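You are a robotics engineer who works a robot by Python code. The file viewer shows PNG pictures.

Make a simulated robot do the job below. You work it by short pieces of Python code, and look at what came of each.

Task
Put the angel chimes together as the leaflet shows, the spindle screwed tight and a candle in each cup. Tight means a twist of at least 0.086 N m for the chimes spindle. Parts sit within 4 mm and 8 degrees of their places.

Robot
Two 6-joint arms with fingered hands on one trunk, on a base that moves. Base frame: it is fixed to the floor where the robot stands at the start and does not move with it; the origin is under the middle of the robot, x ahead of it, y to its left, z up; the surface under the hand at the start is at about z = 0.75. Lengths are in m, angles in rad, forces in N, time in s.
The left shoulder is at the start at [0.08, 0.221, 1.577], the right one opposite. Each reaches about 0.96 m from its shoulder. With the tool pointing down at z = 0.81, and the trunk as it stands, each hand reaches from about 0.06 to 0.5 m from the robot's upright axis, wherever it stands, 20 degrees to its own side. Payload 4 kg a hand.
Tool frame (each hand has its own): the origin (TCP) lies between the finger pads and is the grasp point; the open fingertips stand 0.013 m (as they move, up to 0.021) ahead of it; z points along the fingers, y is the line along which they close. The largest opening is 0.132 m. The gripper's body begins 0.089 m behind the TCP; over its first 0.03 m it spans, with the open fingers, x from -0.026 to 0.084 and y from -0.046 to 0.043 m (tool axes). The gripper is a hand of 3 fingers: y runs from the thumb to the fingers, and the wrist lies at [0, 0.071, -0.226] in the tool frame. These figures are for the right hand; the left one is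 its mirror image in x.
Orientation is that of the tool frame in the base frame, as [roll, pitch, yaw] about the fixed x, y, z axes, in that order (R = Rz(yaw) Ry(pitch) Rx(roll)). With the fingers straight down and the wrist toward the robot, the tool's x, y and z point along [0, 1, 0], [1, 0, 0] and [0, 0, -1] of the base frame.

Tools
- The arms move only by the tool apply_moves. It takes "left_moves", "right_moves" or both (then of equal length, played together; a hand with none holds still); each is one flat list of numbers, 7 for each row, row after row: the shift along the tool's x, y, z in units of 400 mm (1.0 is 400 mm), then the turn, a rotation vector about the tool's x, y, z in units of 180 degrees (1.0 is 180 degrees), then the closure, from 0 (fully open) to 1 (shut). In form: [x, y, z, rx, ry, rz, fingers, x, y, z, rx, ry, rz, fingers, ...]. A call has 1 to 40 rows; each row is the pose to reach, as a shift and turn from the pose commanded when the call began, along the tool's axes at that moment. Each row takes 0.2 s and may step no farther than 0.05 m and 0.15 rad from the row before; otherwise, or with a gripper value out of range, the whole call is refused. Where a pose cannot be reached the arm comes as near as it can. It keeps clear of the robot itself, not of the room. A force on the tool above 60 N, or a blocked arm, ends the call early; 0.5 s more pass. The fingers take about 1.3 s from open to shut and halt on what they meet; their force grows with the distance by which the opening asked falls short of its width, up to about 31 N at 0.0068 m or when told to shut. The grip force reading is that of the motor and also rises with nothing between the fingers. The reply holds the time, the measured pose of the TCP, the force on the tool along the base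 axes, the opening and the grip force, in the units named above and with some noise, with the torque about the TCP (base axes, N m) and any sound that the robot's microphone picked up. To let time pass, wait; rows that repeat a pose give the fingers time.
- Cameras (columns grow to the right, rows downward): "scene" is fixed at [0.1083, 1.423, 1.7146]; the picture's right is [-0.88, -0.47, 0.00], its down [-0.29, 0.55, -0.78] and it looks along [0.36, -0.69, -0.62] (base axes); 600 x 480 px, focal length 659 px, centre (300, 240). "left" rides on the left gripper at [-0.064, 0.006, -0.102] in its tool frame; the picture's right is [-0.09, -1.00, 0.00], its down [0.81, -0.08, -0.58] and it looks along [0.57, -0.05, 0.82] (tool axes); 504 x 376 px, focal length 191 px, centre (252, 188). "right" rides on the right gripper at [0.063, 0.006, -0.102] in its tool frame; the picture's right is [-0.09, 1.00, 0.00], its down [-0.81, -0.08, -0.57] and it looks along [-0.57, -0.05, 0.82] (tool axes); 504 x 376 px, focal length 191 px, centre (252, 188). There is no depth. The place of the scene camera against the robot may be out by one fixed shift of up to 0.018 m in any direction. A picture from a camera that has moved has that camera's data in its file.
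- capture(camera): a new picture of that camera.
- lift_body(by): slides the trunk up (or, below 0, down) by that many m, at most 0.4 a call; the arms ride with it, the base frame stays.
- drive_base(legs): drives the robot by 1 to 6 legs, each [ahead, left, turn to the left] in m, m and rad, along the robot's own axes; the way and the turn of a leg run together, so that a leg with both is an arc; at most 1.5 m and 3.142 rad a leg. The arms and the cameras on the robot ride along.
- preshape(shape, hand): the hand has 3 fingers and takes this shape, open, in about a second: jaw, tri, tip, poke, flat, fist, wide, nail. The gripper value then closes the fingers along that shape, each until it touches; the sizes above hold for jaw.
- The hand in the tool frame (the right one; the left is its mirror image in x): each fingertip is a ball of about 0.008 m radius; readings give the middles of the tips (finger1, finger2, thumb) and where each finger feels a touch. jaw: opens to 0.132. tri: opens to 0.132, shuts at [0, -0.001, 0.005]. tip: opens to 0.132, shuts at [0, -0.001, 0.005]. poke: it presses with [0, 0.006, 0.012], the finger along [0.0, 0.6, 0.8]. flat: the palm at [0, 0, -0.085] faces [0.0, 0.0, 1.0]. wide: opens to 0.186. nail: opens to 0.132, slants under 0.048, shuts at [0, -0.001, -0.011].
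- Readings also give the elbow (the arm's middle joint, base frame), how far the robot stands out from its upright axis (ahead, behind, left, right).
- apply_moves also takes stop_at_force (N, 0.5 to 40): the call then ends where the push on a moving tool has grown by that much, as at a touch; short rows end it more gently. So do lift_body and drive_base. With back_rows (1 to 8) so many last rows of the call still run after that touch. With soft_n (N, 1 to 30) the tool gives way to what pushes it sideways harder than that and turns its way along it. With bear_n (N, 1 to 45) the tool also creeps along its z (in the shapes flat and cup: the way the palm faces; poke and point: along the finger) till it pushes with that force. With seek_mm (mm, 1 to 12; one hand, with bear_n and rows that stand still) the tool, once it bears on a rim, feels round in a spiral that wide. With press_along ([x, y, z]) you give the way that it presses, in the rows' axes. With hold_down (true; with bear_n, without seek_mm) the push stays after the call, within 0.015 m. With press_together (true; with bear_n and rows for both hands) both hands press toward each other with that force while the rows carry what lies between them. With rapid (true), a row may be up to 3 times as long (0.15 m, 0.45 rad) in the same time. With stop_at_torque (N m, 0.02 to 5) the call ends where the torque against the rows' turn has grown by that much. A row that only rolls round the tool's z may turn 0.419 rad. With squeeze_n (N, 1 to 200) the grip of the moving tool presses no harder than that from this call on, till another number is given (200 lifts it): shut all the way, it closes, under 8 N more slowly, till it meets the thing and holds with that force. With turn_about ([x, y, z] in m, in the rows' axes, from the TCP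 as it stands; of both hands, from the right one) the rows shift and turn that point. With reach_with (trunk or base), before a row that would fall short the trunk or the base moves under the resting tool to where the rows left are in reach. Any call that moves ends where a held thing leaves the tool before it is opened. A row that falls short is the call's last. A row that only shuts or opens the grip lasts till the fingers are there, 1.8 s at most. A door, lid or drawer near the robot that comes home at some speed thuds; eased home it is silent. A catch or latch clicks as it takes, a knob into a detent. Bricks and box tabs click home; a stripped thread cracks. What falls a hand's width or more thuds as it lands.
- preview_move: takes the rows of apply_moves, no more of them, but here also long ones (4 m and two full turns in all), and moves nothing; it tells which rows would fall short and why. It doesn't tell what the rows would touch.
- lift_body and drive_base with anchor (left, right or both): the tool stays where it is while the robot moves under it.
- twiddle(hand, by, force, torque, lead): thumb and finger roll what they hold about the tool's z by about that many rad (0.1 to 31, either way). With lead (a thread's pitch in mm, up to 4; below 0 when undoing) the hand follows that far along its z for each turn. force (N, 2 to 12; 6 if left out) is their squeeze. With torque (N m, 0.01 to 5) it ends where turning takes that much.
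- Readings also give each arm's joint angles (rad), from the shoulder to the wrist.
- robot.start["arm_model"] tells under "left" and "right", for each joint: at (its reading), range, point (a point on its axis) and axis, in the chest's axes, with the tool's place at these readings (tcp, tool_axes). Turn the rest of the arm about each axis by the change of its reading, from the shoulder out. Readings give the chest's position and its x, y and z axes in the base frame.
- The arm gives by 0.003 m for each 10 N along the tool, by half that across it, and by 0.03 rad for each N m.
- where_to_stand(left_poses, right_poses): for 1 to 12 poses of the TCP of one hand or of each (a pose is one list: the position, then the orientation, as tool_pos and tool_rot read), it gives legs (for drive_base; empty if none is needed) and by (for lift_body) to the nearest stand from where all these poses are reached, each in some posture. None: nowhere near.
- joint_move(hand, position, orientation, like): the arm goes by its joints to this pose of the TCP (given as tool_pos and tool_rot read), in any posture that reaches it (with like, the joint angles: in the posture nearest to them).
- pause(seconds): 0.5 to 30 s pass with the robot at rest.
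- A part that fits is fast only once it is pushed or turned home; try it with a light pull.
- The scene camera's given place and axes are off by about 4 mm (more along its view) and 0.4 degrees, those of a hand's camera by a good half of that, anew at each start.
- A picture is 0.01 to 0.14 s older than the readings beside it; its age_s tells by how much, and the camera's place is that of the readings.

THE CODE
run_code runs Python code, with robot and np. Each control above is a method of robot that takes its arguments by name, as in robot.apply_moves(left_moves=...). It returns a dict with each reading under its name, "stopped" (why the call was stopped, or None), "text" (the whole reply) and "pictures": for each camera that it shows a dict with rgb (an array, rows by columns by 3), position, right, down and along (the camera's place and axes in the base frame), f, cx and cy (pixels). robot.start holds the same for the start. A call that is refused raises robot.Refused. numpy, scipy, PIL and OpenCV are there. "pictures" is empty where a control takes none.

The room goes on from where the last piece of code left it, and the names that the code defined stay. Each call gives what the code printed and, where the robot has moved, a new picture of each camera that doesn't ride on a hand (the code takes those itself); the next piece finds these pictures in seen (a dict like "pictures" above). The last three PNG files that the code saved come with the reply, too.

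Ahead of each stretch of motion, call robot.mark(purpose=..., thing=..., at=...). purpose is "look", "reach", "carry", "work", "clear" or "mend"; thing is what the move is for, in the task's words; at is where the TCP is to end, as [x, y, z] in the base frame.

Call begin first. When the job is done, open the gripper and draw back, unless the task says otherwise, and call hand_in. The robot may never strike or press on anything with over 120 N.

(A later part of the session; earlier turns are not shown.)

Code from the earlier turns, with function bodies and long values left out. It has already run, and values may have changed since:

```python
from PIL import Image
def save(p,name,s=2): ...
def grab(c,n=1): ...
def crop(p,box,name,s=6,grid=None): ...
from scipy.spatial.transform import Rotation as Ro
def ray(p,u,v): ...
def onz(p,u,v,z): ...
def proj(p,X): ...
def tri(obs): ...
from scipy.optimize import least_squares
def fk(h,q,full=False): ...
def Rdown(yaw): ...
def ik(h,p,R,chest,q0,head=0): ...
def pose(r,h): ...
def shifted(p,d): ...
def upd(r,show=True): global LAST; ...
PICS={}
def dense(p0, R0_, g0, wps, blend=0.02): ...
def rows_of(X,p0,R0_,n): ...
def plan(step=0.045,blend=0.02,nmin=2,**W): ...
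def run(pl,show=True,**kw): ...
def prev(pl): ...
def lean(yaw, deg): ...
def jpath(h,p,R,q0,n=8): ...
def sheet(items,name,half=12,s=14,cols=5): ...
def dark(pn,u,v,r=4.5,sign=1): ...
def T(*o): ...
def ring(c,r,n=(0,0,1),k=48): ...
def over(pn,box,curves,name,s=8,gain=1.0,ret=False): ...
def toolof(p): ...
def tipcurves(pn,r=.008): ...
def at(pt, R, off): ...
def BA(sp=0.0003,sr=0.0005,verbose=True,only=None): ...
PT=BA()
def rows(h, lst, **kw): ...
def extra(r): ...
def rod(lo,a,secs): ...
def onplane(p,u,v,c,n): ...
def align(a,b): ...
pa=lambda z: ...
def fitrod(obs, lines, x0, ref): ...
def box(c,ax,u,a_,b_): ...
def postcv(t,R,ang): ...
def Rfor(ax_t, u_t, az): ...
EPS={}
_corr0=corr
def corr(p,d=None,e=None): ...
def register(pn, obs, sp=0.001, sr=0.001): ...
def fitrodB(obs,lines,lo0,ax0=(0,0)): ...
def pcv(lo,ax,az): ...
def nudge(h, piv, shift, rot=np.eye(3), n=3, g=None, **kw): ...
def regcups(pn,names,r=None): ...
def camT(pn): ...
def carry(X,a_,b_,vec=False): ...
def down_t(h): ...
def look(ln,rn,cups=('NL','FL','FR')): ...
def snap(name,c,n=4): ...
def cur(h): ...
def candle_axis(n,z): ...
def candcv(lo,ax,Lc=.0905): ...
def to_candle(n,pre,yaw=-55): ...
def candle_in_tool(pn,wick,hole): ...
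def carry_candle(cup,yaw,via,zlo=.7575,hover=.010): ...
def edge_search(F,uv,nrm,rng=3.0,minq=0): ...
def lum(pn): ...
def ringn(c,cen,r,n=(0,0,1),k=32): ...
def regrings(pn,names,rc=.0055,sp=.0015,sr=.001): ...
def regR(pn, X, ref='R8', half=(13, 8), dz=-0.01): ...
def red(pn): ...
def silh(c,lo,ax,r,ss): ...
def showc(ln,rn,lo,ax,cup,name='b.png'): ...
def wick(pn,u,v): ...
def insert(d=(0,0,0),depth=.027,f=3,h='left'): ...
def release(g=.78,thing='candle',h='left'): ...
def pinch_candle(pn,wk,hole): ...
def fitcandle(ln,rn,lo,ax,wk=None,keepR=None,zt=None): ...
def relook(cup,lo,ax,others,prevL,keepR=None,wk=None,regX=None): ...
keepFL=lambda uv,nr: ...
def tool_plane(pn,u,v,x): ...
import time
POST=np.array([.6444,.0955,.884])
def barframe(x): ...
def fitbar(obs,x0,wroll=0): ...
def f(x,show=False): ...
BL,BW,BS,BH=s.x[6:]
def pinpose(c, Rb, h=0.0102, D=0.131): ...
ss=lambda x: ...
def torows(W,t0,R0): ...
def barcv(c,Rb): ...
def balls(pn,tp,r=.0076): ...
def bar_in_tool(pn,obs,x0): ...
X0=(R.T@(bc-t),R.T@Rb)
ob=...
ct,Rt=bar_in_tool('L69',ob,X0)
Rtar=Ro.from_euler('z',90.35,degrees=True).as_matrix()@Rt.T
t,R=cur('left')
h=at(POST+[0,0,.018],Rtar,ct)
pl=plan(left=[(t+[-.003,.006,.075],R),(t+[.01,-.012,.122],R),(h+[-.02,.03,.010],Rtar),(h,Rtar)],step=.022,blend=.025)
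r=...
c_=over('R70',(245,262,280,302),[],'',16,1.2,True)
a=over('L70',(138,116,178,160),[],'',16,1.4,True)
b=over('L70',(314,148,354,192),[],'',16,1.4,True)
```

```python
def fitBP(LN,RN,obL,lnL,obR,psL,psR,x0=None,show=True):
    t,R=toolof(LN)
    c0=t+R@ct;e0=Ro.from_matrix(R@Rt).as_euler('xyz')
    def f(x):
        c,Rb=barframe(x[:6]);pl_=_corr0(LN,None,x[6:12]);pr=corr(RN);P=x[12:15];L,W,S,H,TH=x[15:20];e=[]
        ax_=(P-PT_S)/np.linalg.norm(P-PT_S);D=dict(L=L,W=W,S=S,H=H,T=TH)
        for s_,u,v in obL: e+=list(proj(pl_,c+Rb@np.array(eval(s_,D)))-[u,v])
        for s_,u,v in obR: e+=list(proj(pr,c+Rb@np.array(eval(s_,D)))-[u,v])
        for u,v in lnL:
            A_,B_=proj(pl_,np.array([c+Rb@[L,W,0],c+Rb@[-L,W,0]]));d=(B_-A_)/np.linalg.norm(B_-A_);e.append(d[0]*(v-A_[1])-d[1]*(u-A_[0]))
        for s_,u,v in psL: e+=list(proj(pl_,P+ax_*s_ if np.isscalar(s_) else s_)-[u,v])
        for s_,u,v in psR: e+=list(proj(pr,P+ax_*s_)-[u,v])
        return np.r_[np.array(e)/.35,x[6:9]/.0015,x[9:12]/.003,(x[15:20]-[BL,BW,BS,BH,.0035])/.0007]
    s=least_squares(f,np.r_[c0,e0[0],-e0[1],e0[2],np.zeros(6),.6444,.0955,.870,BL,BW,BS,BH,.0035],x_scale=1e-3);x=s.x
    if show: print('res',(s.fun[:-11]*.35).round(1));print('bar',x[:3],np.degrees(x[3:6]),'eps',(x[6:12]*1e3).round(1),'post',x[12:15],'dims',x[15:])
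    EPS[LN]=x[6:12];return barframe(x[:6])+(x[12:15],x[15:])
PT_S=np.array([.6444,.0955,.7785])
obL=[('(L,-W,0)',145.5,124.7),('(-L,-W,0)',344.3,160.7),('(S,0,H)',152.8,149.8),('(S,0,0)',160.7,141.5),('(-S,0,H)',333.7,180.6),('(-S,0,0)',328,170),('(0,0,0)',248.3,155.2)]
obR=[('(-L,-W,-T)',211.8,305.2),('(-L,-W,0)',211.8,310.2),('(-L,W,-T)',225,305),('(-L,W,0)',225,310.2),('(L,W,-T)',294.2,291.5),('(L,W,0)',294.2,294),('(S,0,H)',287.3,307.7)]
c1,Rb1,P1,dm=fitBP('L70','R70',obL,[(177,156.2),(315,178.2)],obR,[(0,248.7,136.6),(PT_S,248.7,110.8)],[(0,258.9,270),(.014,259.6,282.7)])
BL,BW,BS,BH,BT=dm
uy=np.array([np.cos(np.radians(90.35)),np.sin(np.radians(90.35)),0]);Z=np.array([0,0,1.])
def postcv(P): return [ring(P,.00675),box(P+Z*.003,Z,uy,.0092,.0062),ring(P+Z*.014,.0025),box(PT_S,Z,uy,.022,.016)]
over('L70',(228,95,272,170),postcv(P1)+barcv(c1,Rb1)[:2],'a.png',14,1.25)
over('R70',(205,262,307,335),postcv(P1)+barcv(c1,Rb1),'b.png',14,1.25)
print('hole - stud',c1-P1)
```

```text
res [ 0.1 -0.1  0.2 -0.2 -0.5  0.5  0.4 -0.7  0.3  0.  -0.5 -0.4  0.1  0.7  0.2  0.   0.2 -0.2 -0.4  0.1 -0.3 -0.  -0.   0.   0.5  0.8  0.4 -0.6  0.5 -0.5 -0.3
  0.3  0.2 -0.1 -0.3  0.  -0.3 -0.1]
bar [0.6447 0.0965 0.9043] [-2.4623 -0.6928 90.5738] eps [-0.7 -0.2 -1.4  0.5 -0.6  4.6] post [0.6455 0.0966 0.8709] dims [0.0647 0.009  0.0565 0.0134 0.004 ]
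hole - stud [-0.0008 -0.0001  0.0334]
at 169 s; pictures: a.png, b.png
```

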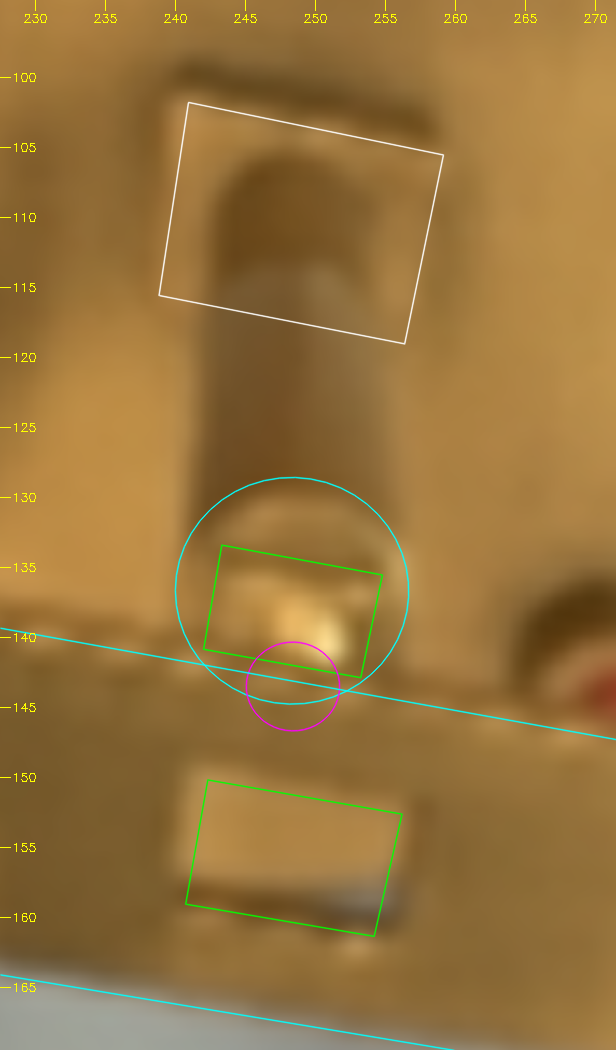

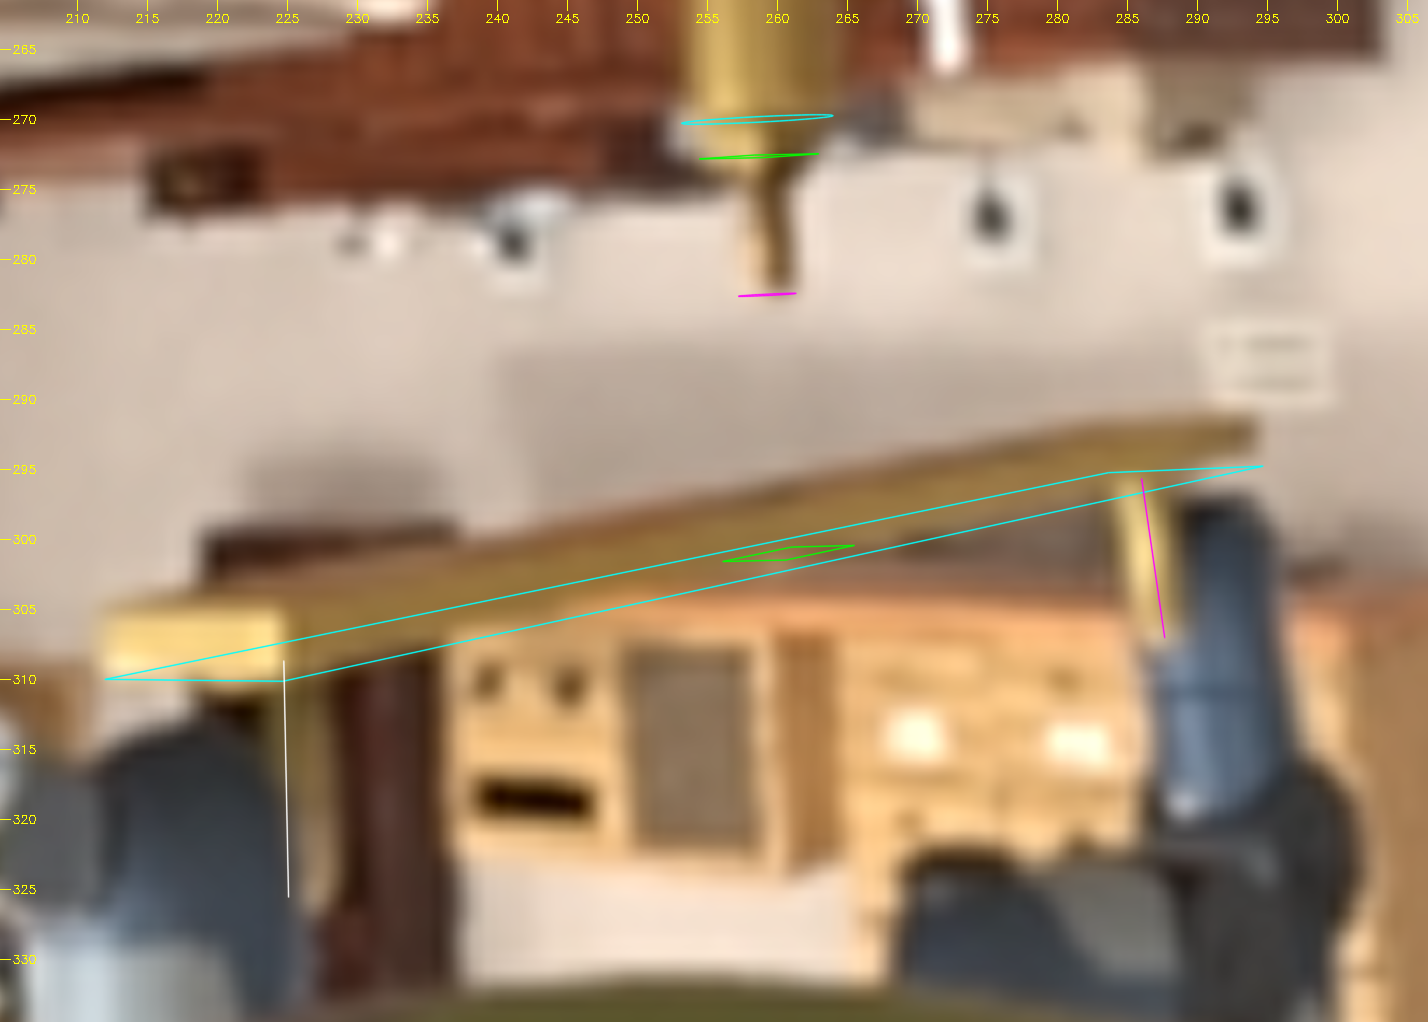

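```python
Rg=Ro.from_euler('z',90.35,degrees=True).as_matrix();rot=Ro.from_rotvec(.85*Ro.from_matrix(Rg@Rb1.T).as_rotvec()).as_matrix()
robot.mark(purpose='carry',thing='bar',at=(cur('left')[0]+[0,0,-.030]).tolist())
r=nudge('left',c1,[.0005,.0001,-.0135],rot,n=4);extra(r);time.sleep(.6)
snap('L71','left',4);snap('R71','right',4);regR('R71',PT['FR'])
over('L71',(228,105,272,170),[],'a.png',14,1.25)
a=over('R71',(205,280,240,320),[],'',16,1.2,True);b=over('R71',(272,273,307,313),[],'',16,1.2,True);c_=over('R71',(245,262,280,302),[],'',16,1.2,True)
Image.fromarray(np.hstack([a,c_,b])).save('b.png')
a=over('L71',(138,116,178,160),[],'',16,1.4,True);b=over('L71',(314,148,354,192),[],'',16,1.4,True)
Image.fromarray(np.hstack([a,b])).save('c.png')
```

```text
t 170.2 stopped: None
  left [0.6417, 0.0941, 0.9052] [-179.97   -1.32 -174.06] F [0.3, 0.8, -0.4] M [-0.01, 0.02, 0.03] gap 0.0841 g 6.4
  right [0.5535, -0.026, 0.8205] [ 179.62   30.08 -125.36] F [-0.1, 0.8, -0.6] M [0.02, 0.01, -0.02] gap 0.1318 g 0.1
   left_fingertips [[-0.0122, 0.0665, 0.0053], [0.012, 0.0013, -0.0124], [0.0008, -0.0655, 0.0045]]
   left_touch [[-0.0108, 0.061, 0.0054], None, [0.0012, -0.0573, 0.0036]]
   right_fingertips [[0.0129, 0.0738, 0.0045], [-0.0122, 0.0744, 0.0051], [-0.0008, -0.0755, 0.004]]
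   left joints allow a turn about the tool's z of [1.222, -0.698]
R71 shift [ 0.12 -0.23]
at 170 s; pictures: scene, a.png, b.png, c.png
```

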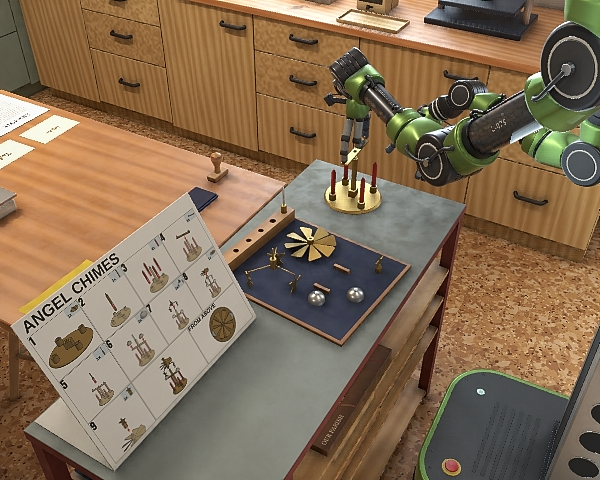

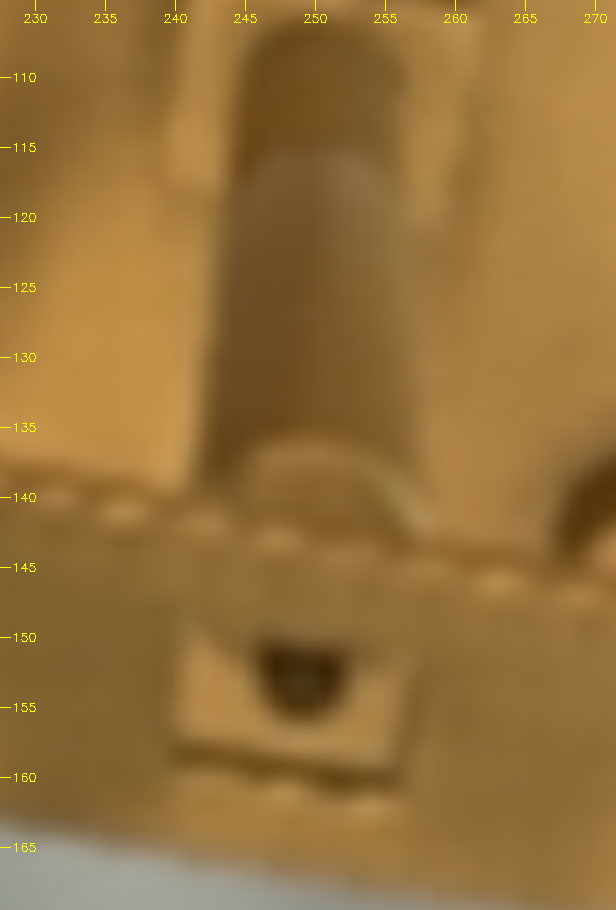

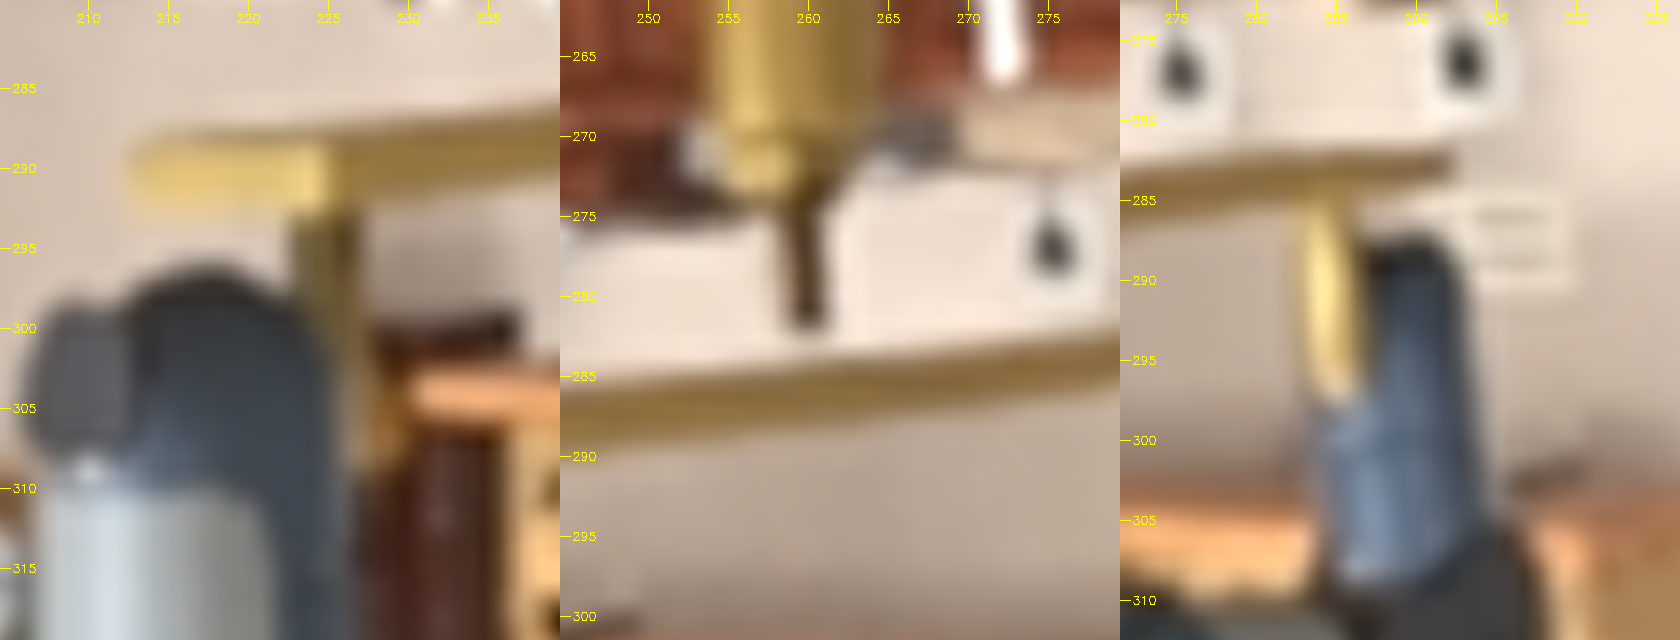

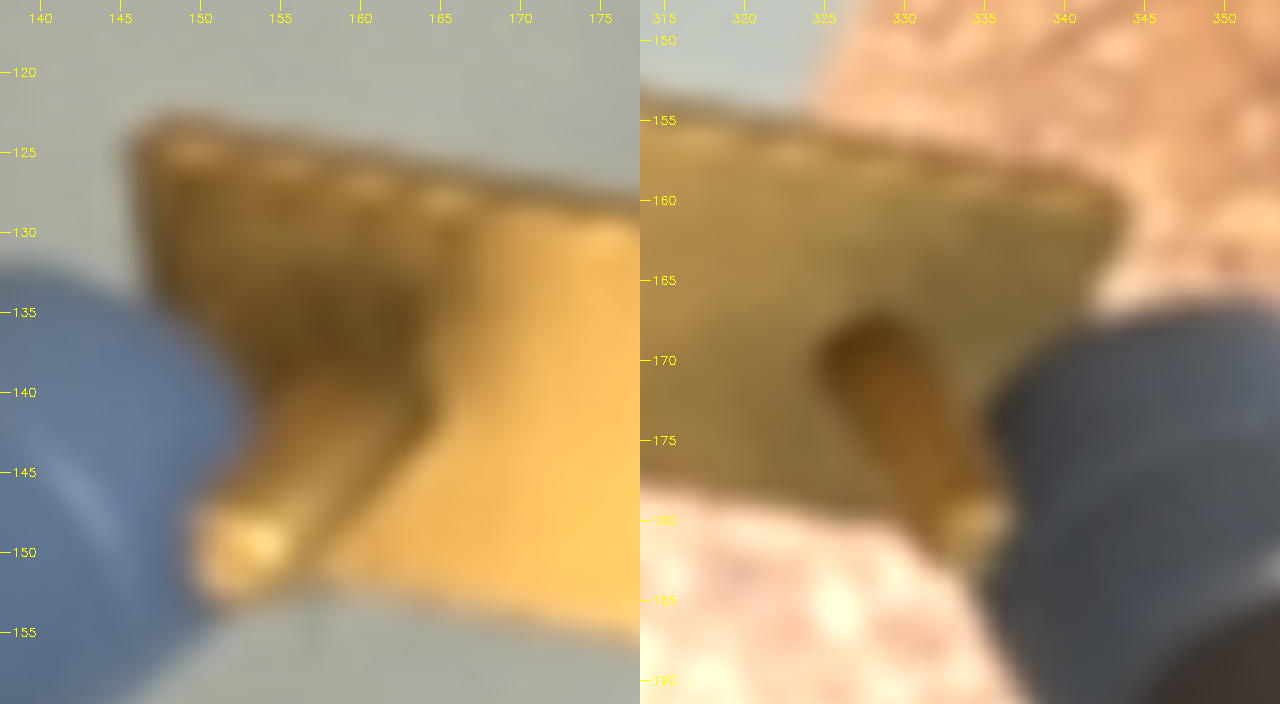

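```python
obR=[('(-L,-W,-T)',212.4,288.6),('(-L,-W,0)',212.4,293.3),('(-L,W,-T)',225.2,288.3),('(-L,W,0)',225.2,292.8),('(L,W,-T)',292.3,281.7),('(L,W,0)',292.3,284.0),('(S,0,H)',285.2,297.7)]
obL2=[(a,u-.1,v-.1) for a,u,v in obL]
c1,Rb1,P1,dm=fitBP('L71','R71',obL2,[(177,156.0),(315,178.1)],obR,[(.014,249.1,152.8),(0,249.6,144.3),(PT_S,250.5,112.8)],[(0,258.9,270),(.014,259.9,282.5)])
tip=P1+(P1-PT_S)/np.linalg.norm(P1-PT_S)*.014
print('hole - tip',c1-tip,'hole - shoulder',c1-P1)
over('L71',(228,105,272,170),postcv(P1)+barcv(c1,Rb1)[:2],'a.png',14,1.25)
```

```text
res [ 0.2 -0.1  0.1 -0.2 -0.5  0.6  0.4 -0.7  0.2  0.1 -0.5 -0.4  0.1  0.7  0.2  0.1  0.1 -0.1 -0.3 -0.1 -0.3  0.1 -0.2  0.2  0.2  1.   0.2 -1.2  0.3 -0.5 -0.1
 -0.1 -0.2  0.4  0.5 -0.5 -0.1 -0.1 -0.4 -0.1]
bar [0.6463 0.0974 0.8912] [-1.0667  0.0233 90.1534] eps [-2.   0.3 -1.1  3.7  0.5  3.5] post [0.6453 0.0967 0.8708] dims [0.0647 0.009  0.0565 0.0134 0.004 ]
hole - tip [0.0008 0.0006 0.0065] hole - shoulder [0.001  0.0007 0.0205]
at 170 s; pictures: a.png
```

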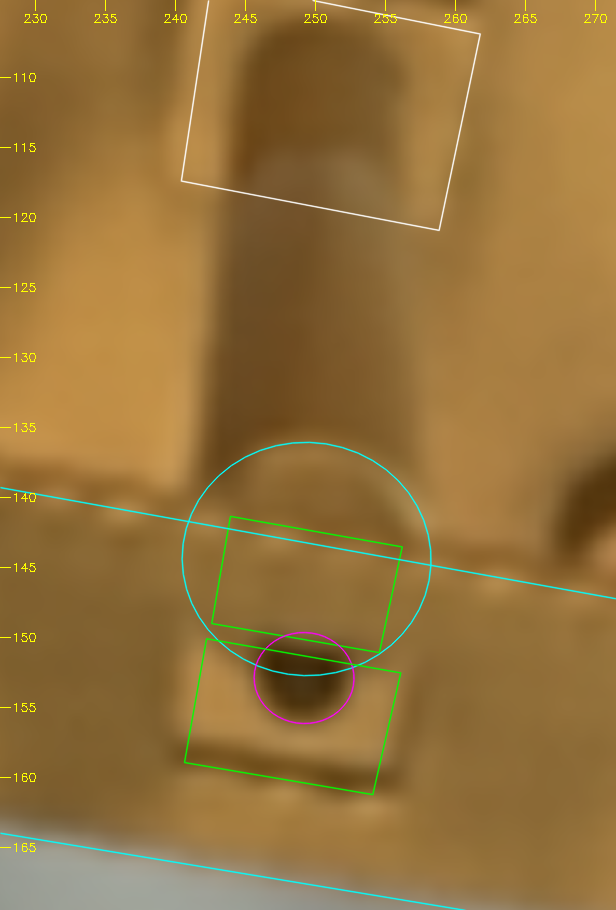

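```python
d=np.array([-.0008,-.0004,0])
r=rows('left',[(d-[0,0,z],1.0) for z in (.001,.004,.007,.0095)],stop_at_force=2.5);extra(r);time.sleep(.6)
snap('L72','left',4);snap('R72','right',4);regR('R72',PT['FR'])
over('L72',(228,105,272,170),[],'a.png',14,1.25)
a=over('R72',(205,270,240,310),[],'',16,1.2,True);b=over('R72',(272,265,307,305),[],'',16,1.2,True);c_=over('R72',(245,255,280,295),[],'',16,1.2,True)
Image.fromarray(np.hstack([a,c_,b])).save('b.png')
```

```text
t 171.9 stopped: None
  left [0.6403, 0.0933, 0.8965] [-179.97   -1.32 -174.06] F [0.3, -0.7, -0.3] M [-0.02, 0.01, 0.03] gap 0.0841 g 5.7
  right [0.5535, -0.026, 0.8205] [ 179.62   30.08 -125.36] F [0.3, 1.0, -1.2] M [0.01, 0.01, 0.02] gap 0.1318 g 0.0
   left_fingertips [[-0.0122, 0.0665, 0.0053], [0.012, 0.0013, -0.0124], [0.0008, -0.0655, 0.0045]]
   left_touch [[-0.0111, 0.0605, 0.0047], None, [0.0013, -0.0575, 0.0047]]
   right_fingertips [[0.0129, 0.0738, 0.0045], [-0.0122, 0.0744, 0.0051], [-0.0008, -0.0755, 0.004]]
   left joints allow a turn about the tool's z of [1.047, -0.698]
R72 shift [ 0.11 -0.22]
at 172 s; pictures: scene, a.png, b.png
```

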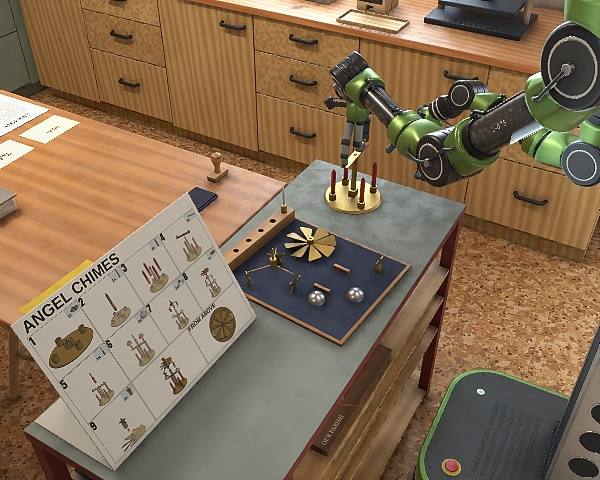

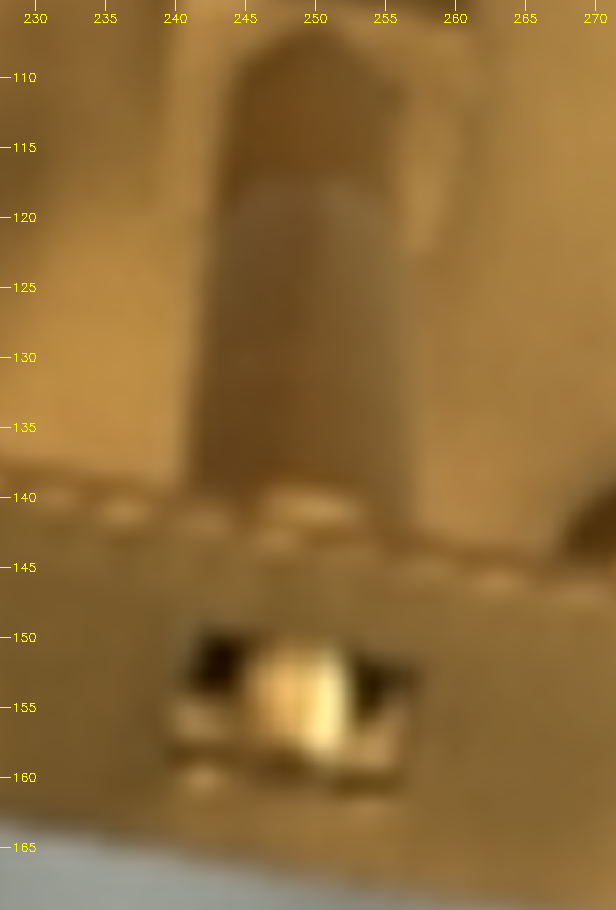

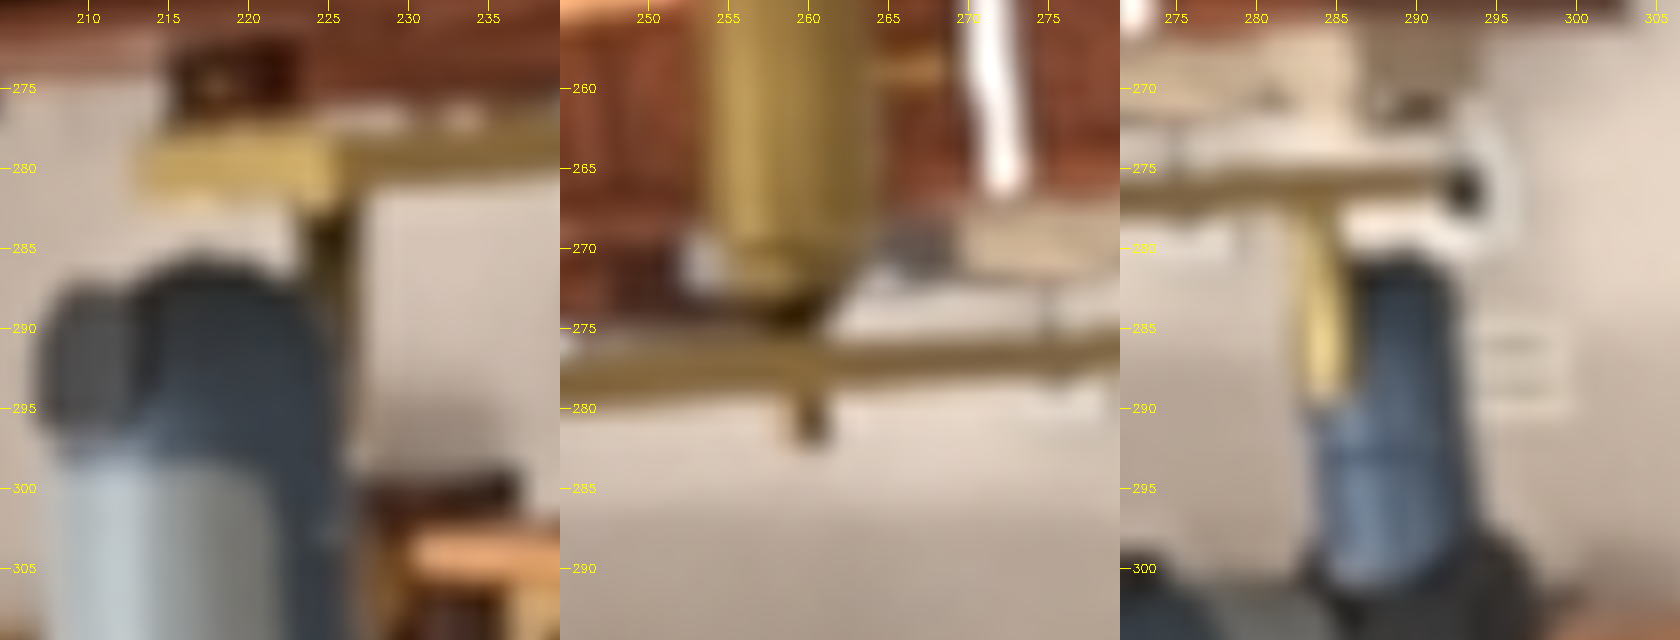

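```python
r=rows('left',[([0,0,-z],1.0) for z in (.002,.004,.0055,.007,.008)],stop_at_force=2);extra(r);time.sleep(.6)
snap('L73','left',4);snap('R73','right',4);regR('R73',PT['FR'])
over('L73',(140,110,350,195),[],'a.png',8,1.25)
over('R73',(205,250,300,300),[],'b.png',16,1.2)
```

```text
t 173.1 stopped: None
  left [0.6412, 0.0931, 0.8902] [-179.97   -1.32 -174.06] F [-0.1, -0.1, 0.0] M [-0.01, 0.02, 0.0] gap 0.0841 g 6.0
  right [0.5534, -0.026, 0.8206] [ 179.62   30.08 -125.36] F [0.1, -0.5, -0.5] M [-0.02, 0.04, 0.02] gap 0.1318 g 0.1
   left_fingertips [[-0.0122, 0.0665, 0.0053], [0.012, 0.0013, -0.0124], [0.0008, -0.0655, 0.0045]]
   left_touch [[-0.0114, 0.0612, 0.0045], None, [0.0004, -0.0577, 0.0027]]
   right_fingertips [[0.0129, 0.0738, 0.0045], [-0.0122, 0.0744, 0.0051], [-0.0008, -0.0755, 0.004]]
   left joints allow a turn about the tool's z of [1.047, -0.698]
R73 shift [ 0.11 -0.16]
at 173 s; pictures: scene, a.png, b.png
```

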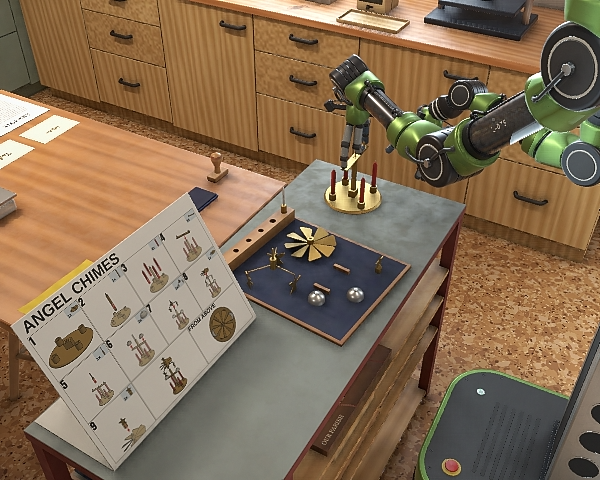

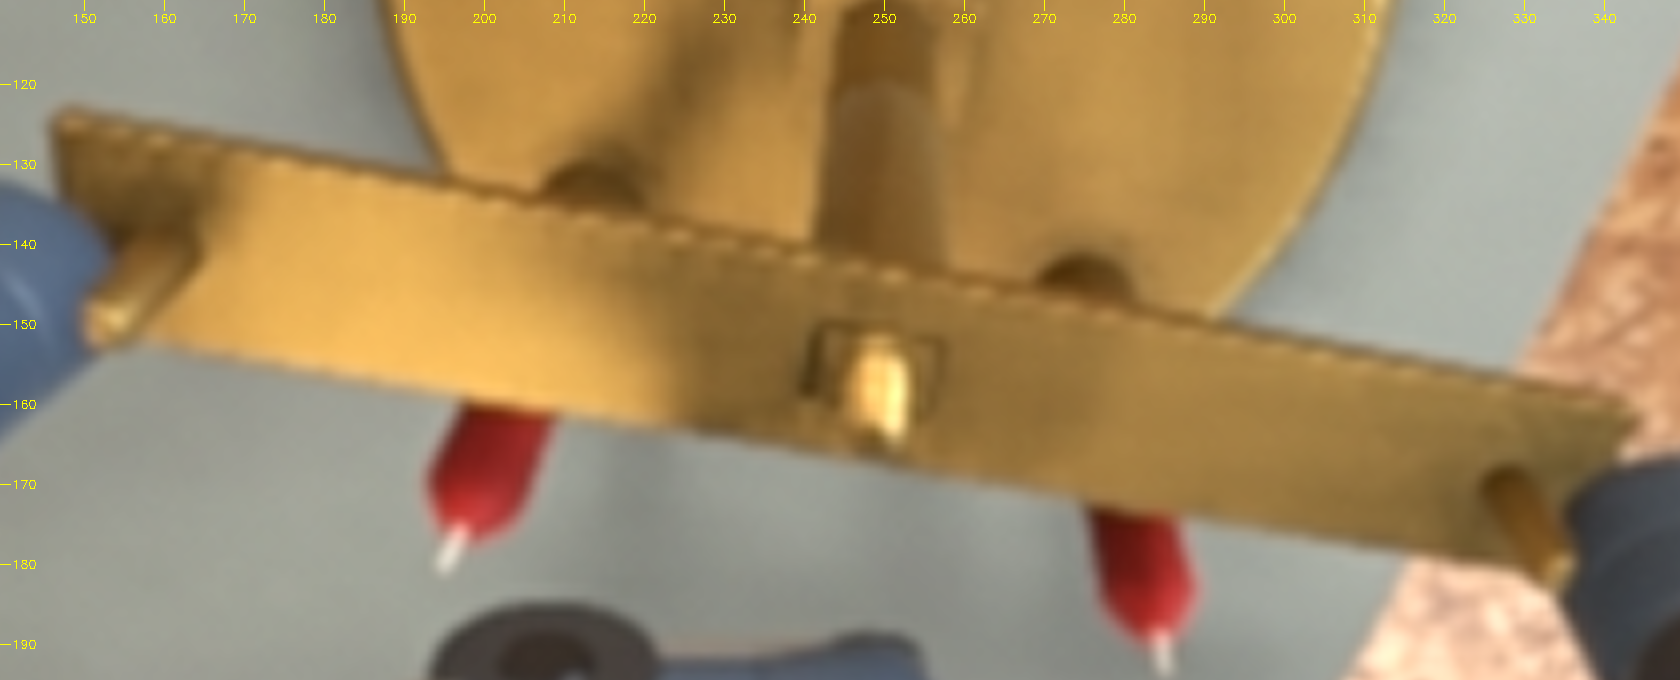

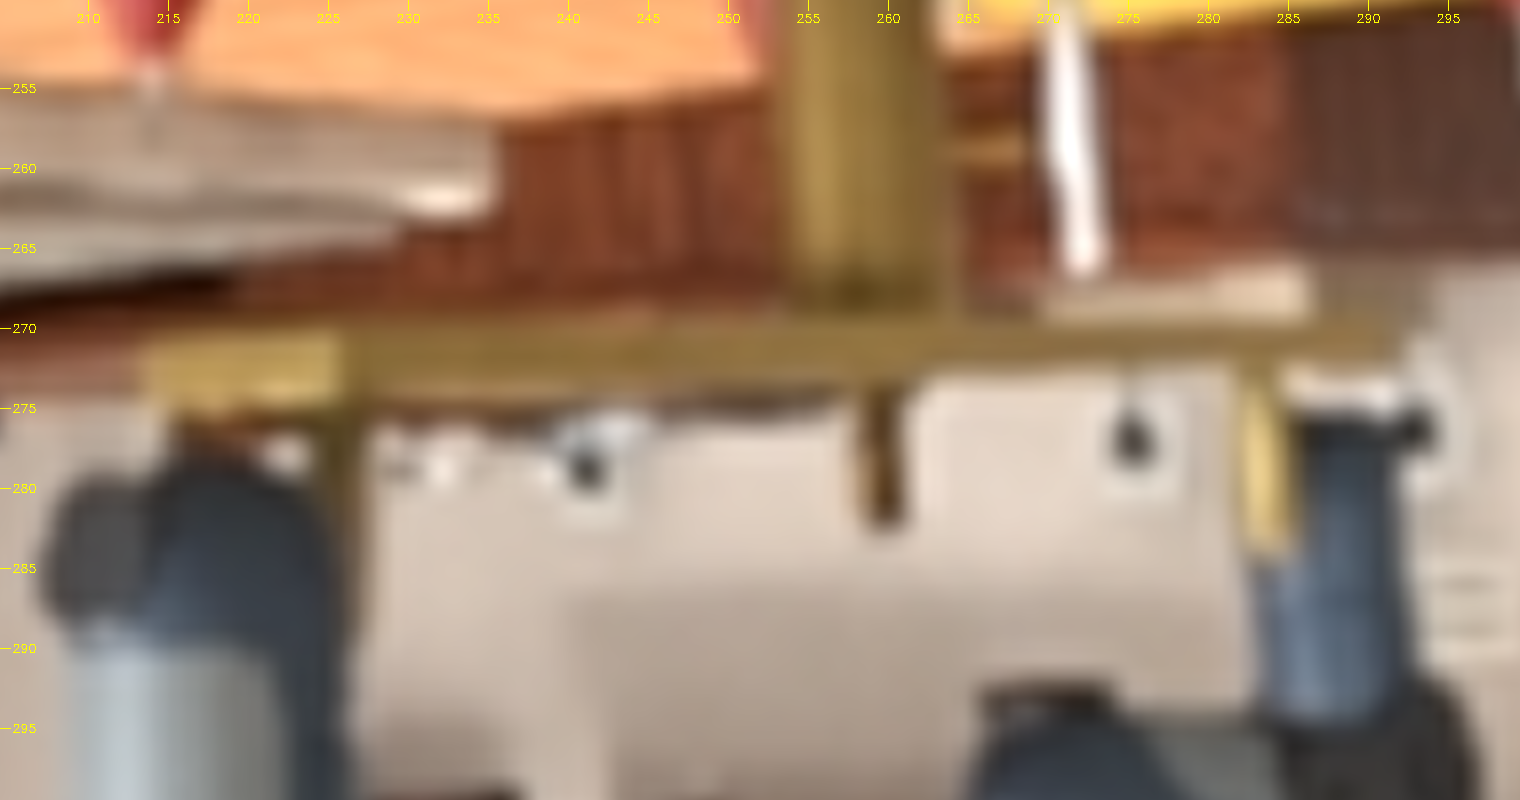

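```python
import os
print([f for f in os.listdir('.') if f.endswith('.png')][:80])
for k,n in [('L1','a.png'),('L0','b.png')]:
    crop(PICS[k],(0,0,504,376),n,3,20)
```

```text
['left0.png', 'a.png', 'c.png', 'right0.png', 'scene0.png', 'b.png']
at 173 s; pictures: a.png, b.png
```

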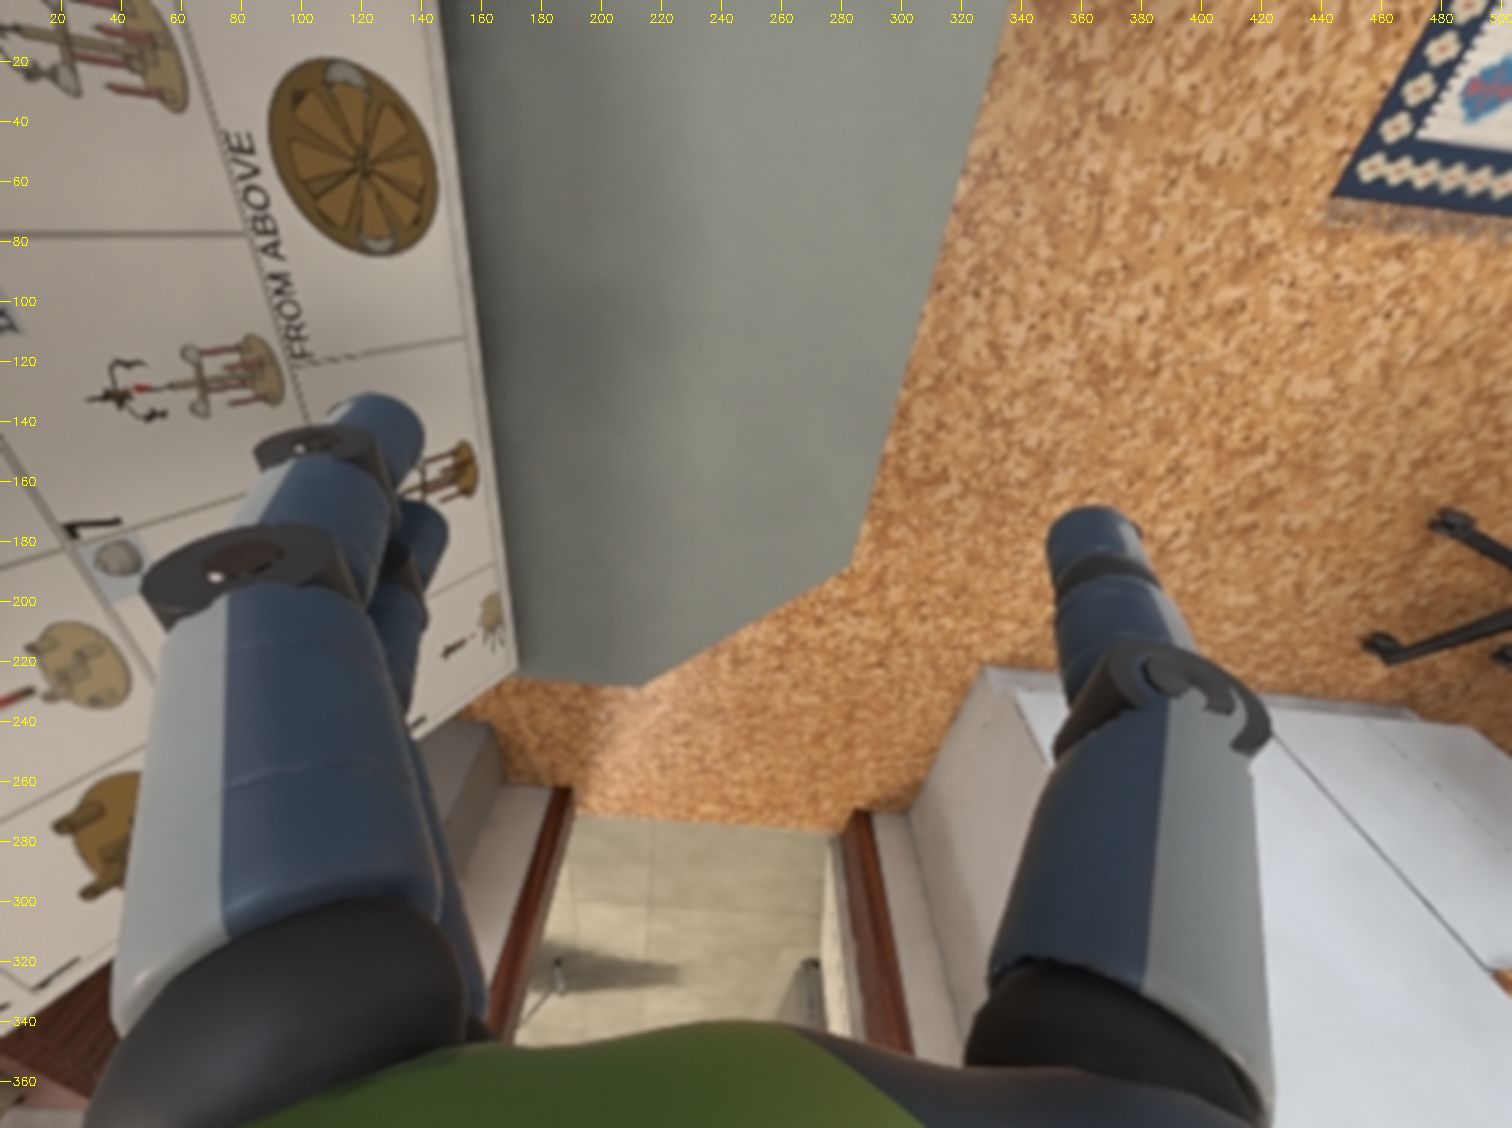

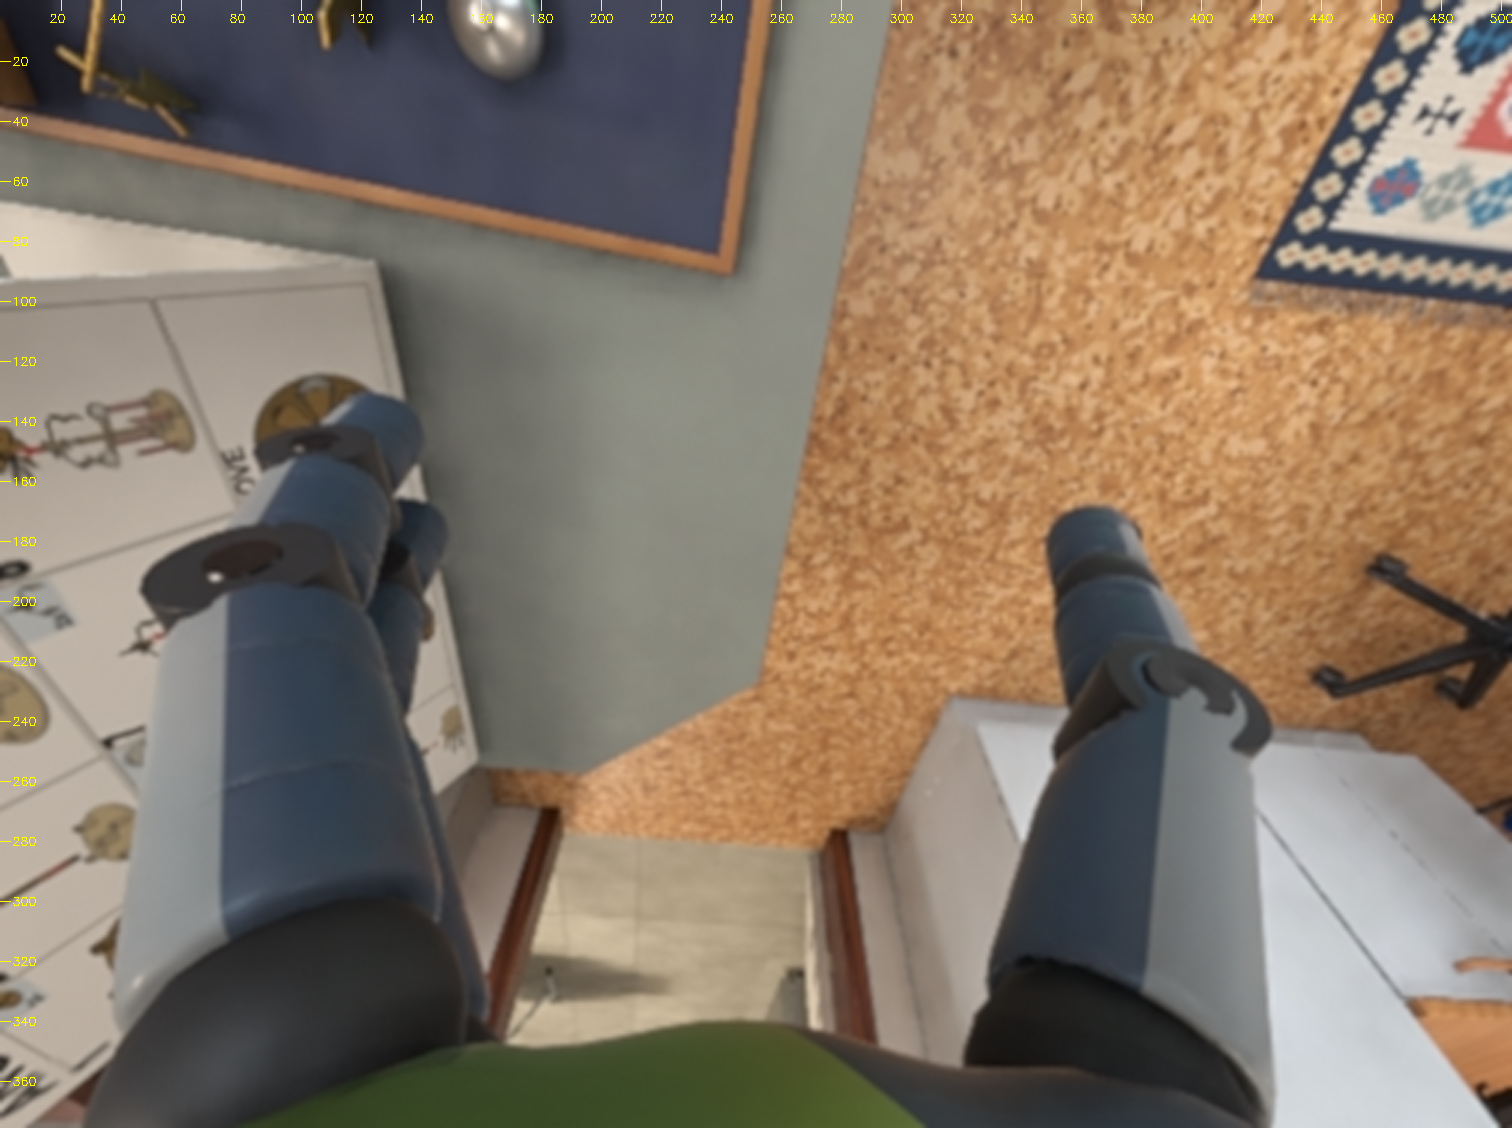

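```python
snap('S26','scene',12)
crop(PICS['S26'],(55,255,255,465),'a.png',7,20)
for k,p in PICS.items():
    if p['cam']=='left':
        for nm,X in [('sp',[.7487,.278,.80]),('bell1',[.55,.48,.77]),('bell2',[.48,.435,.77])]:
            X=np.array(X);uv=proj(corr(k),X);dd=(X-p['position'])@p['along']
            if dd>0 and 10<uv[0]<494 and 10<uv[1]<300 and dd<.2: print(k,nm,uv.round(),round(dd,3),end=' | ')
```

```text
L5 sp [185. 179.] 0.164 | L6 sp [184. 180.] 0.164 | L9 sp [184. 189.] 0.168 | L10 sp [198. 183.] 0.169 | L11 sp [206. 132.] 0.169 | L12 sp [205. 134.] 0.17 | L27 sp [179. 207.] 0.185 | L28 sp [179. 209.] 0.182 | L47 sp [ 34. 224.] 0.194 | L48 sp [486. 136.] 0.167 | L52 sp [479.  92.] 0.177 | L58 sp [429.  51.] 0.175 | L59 sp [429.  51.] 0.175 |
at 173 s; pictures: a.png
```

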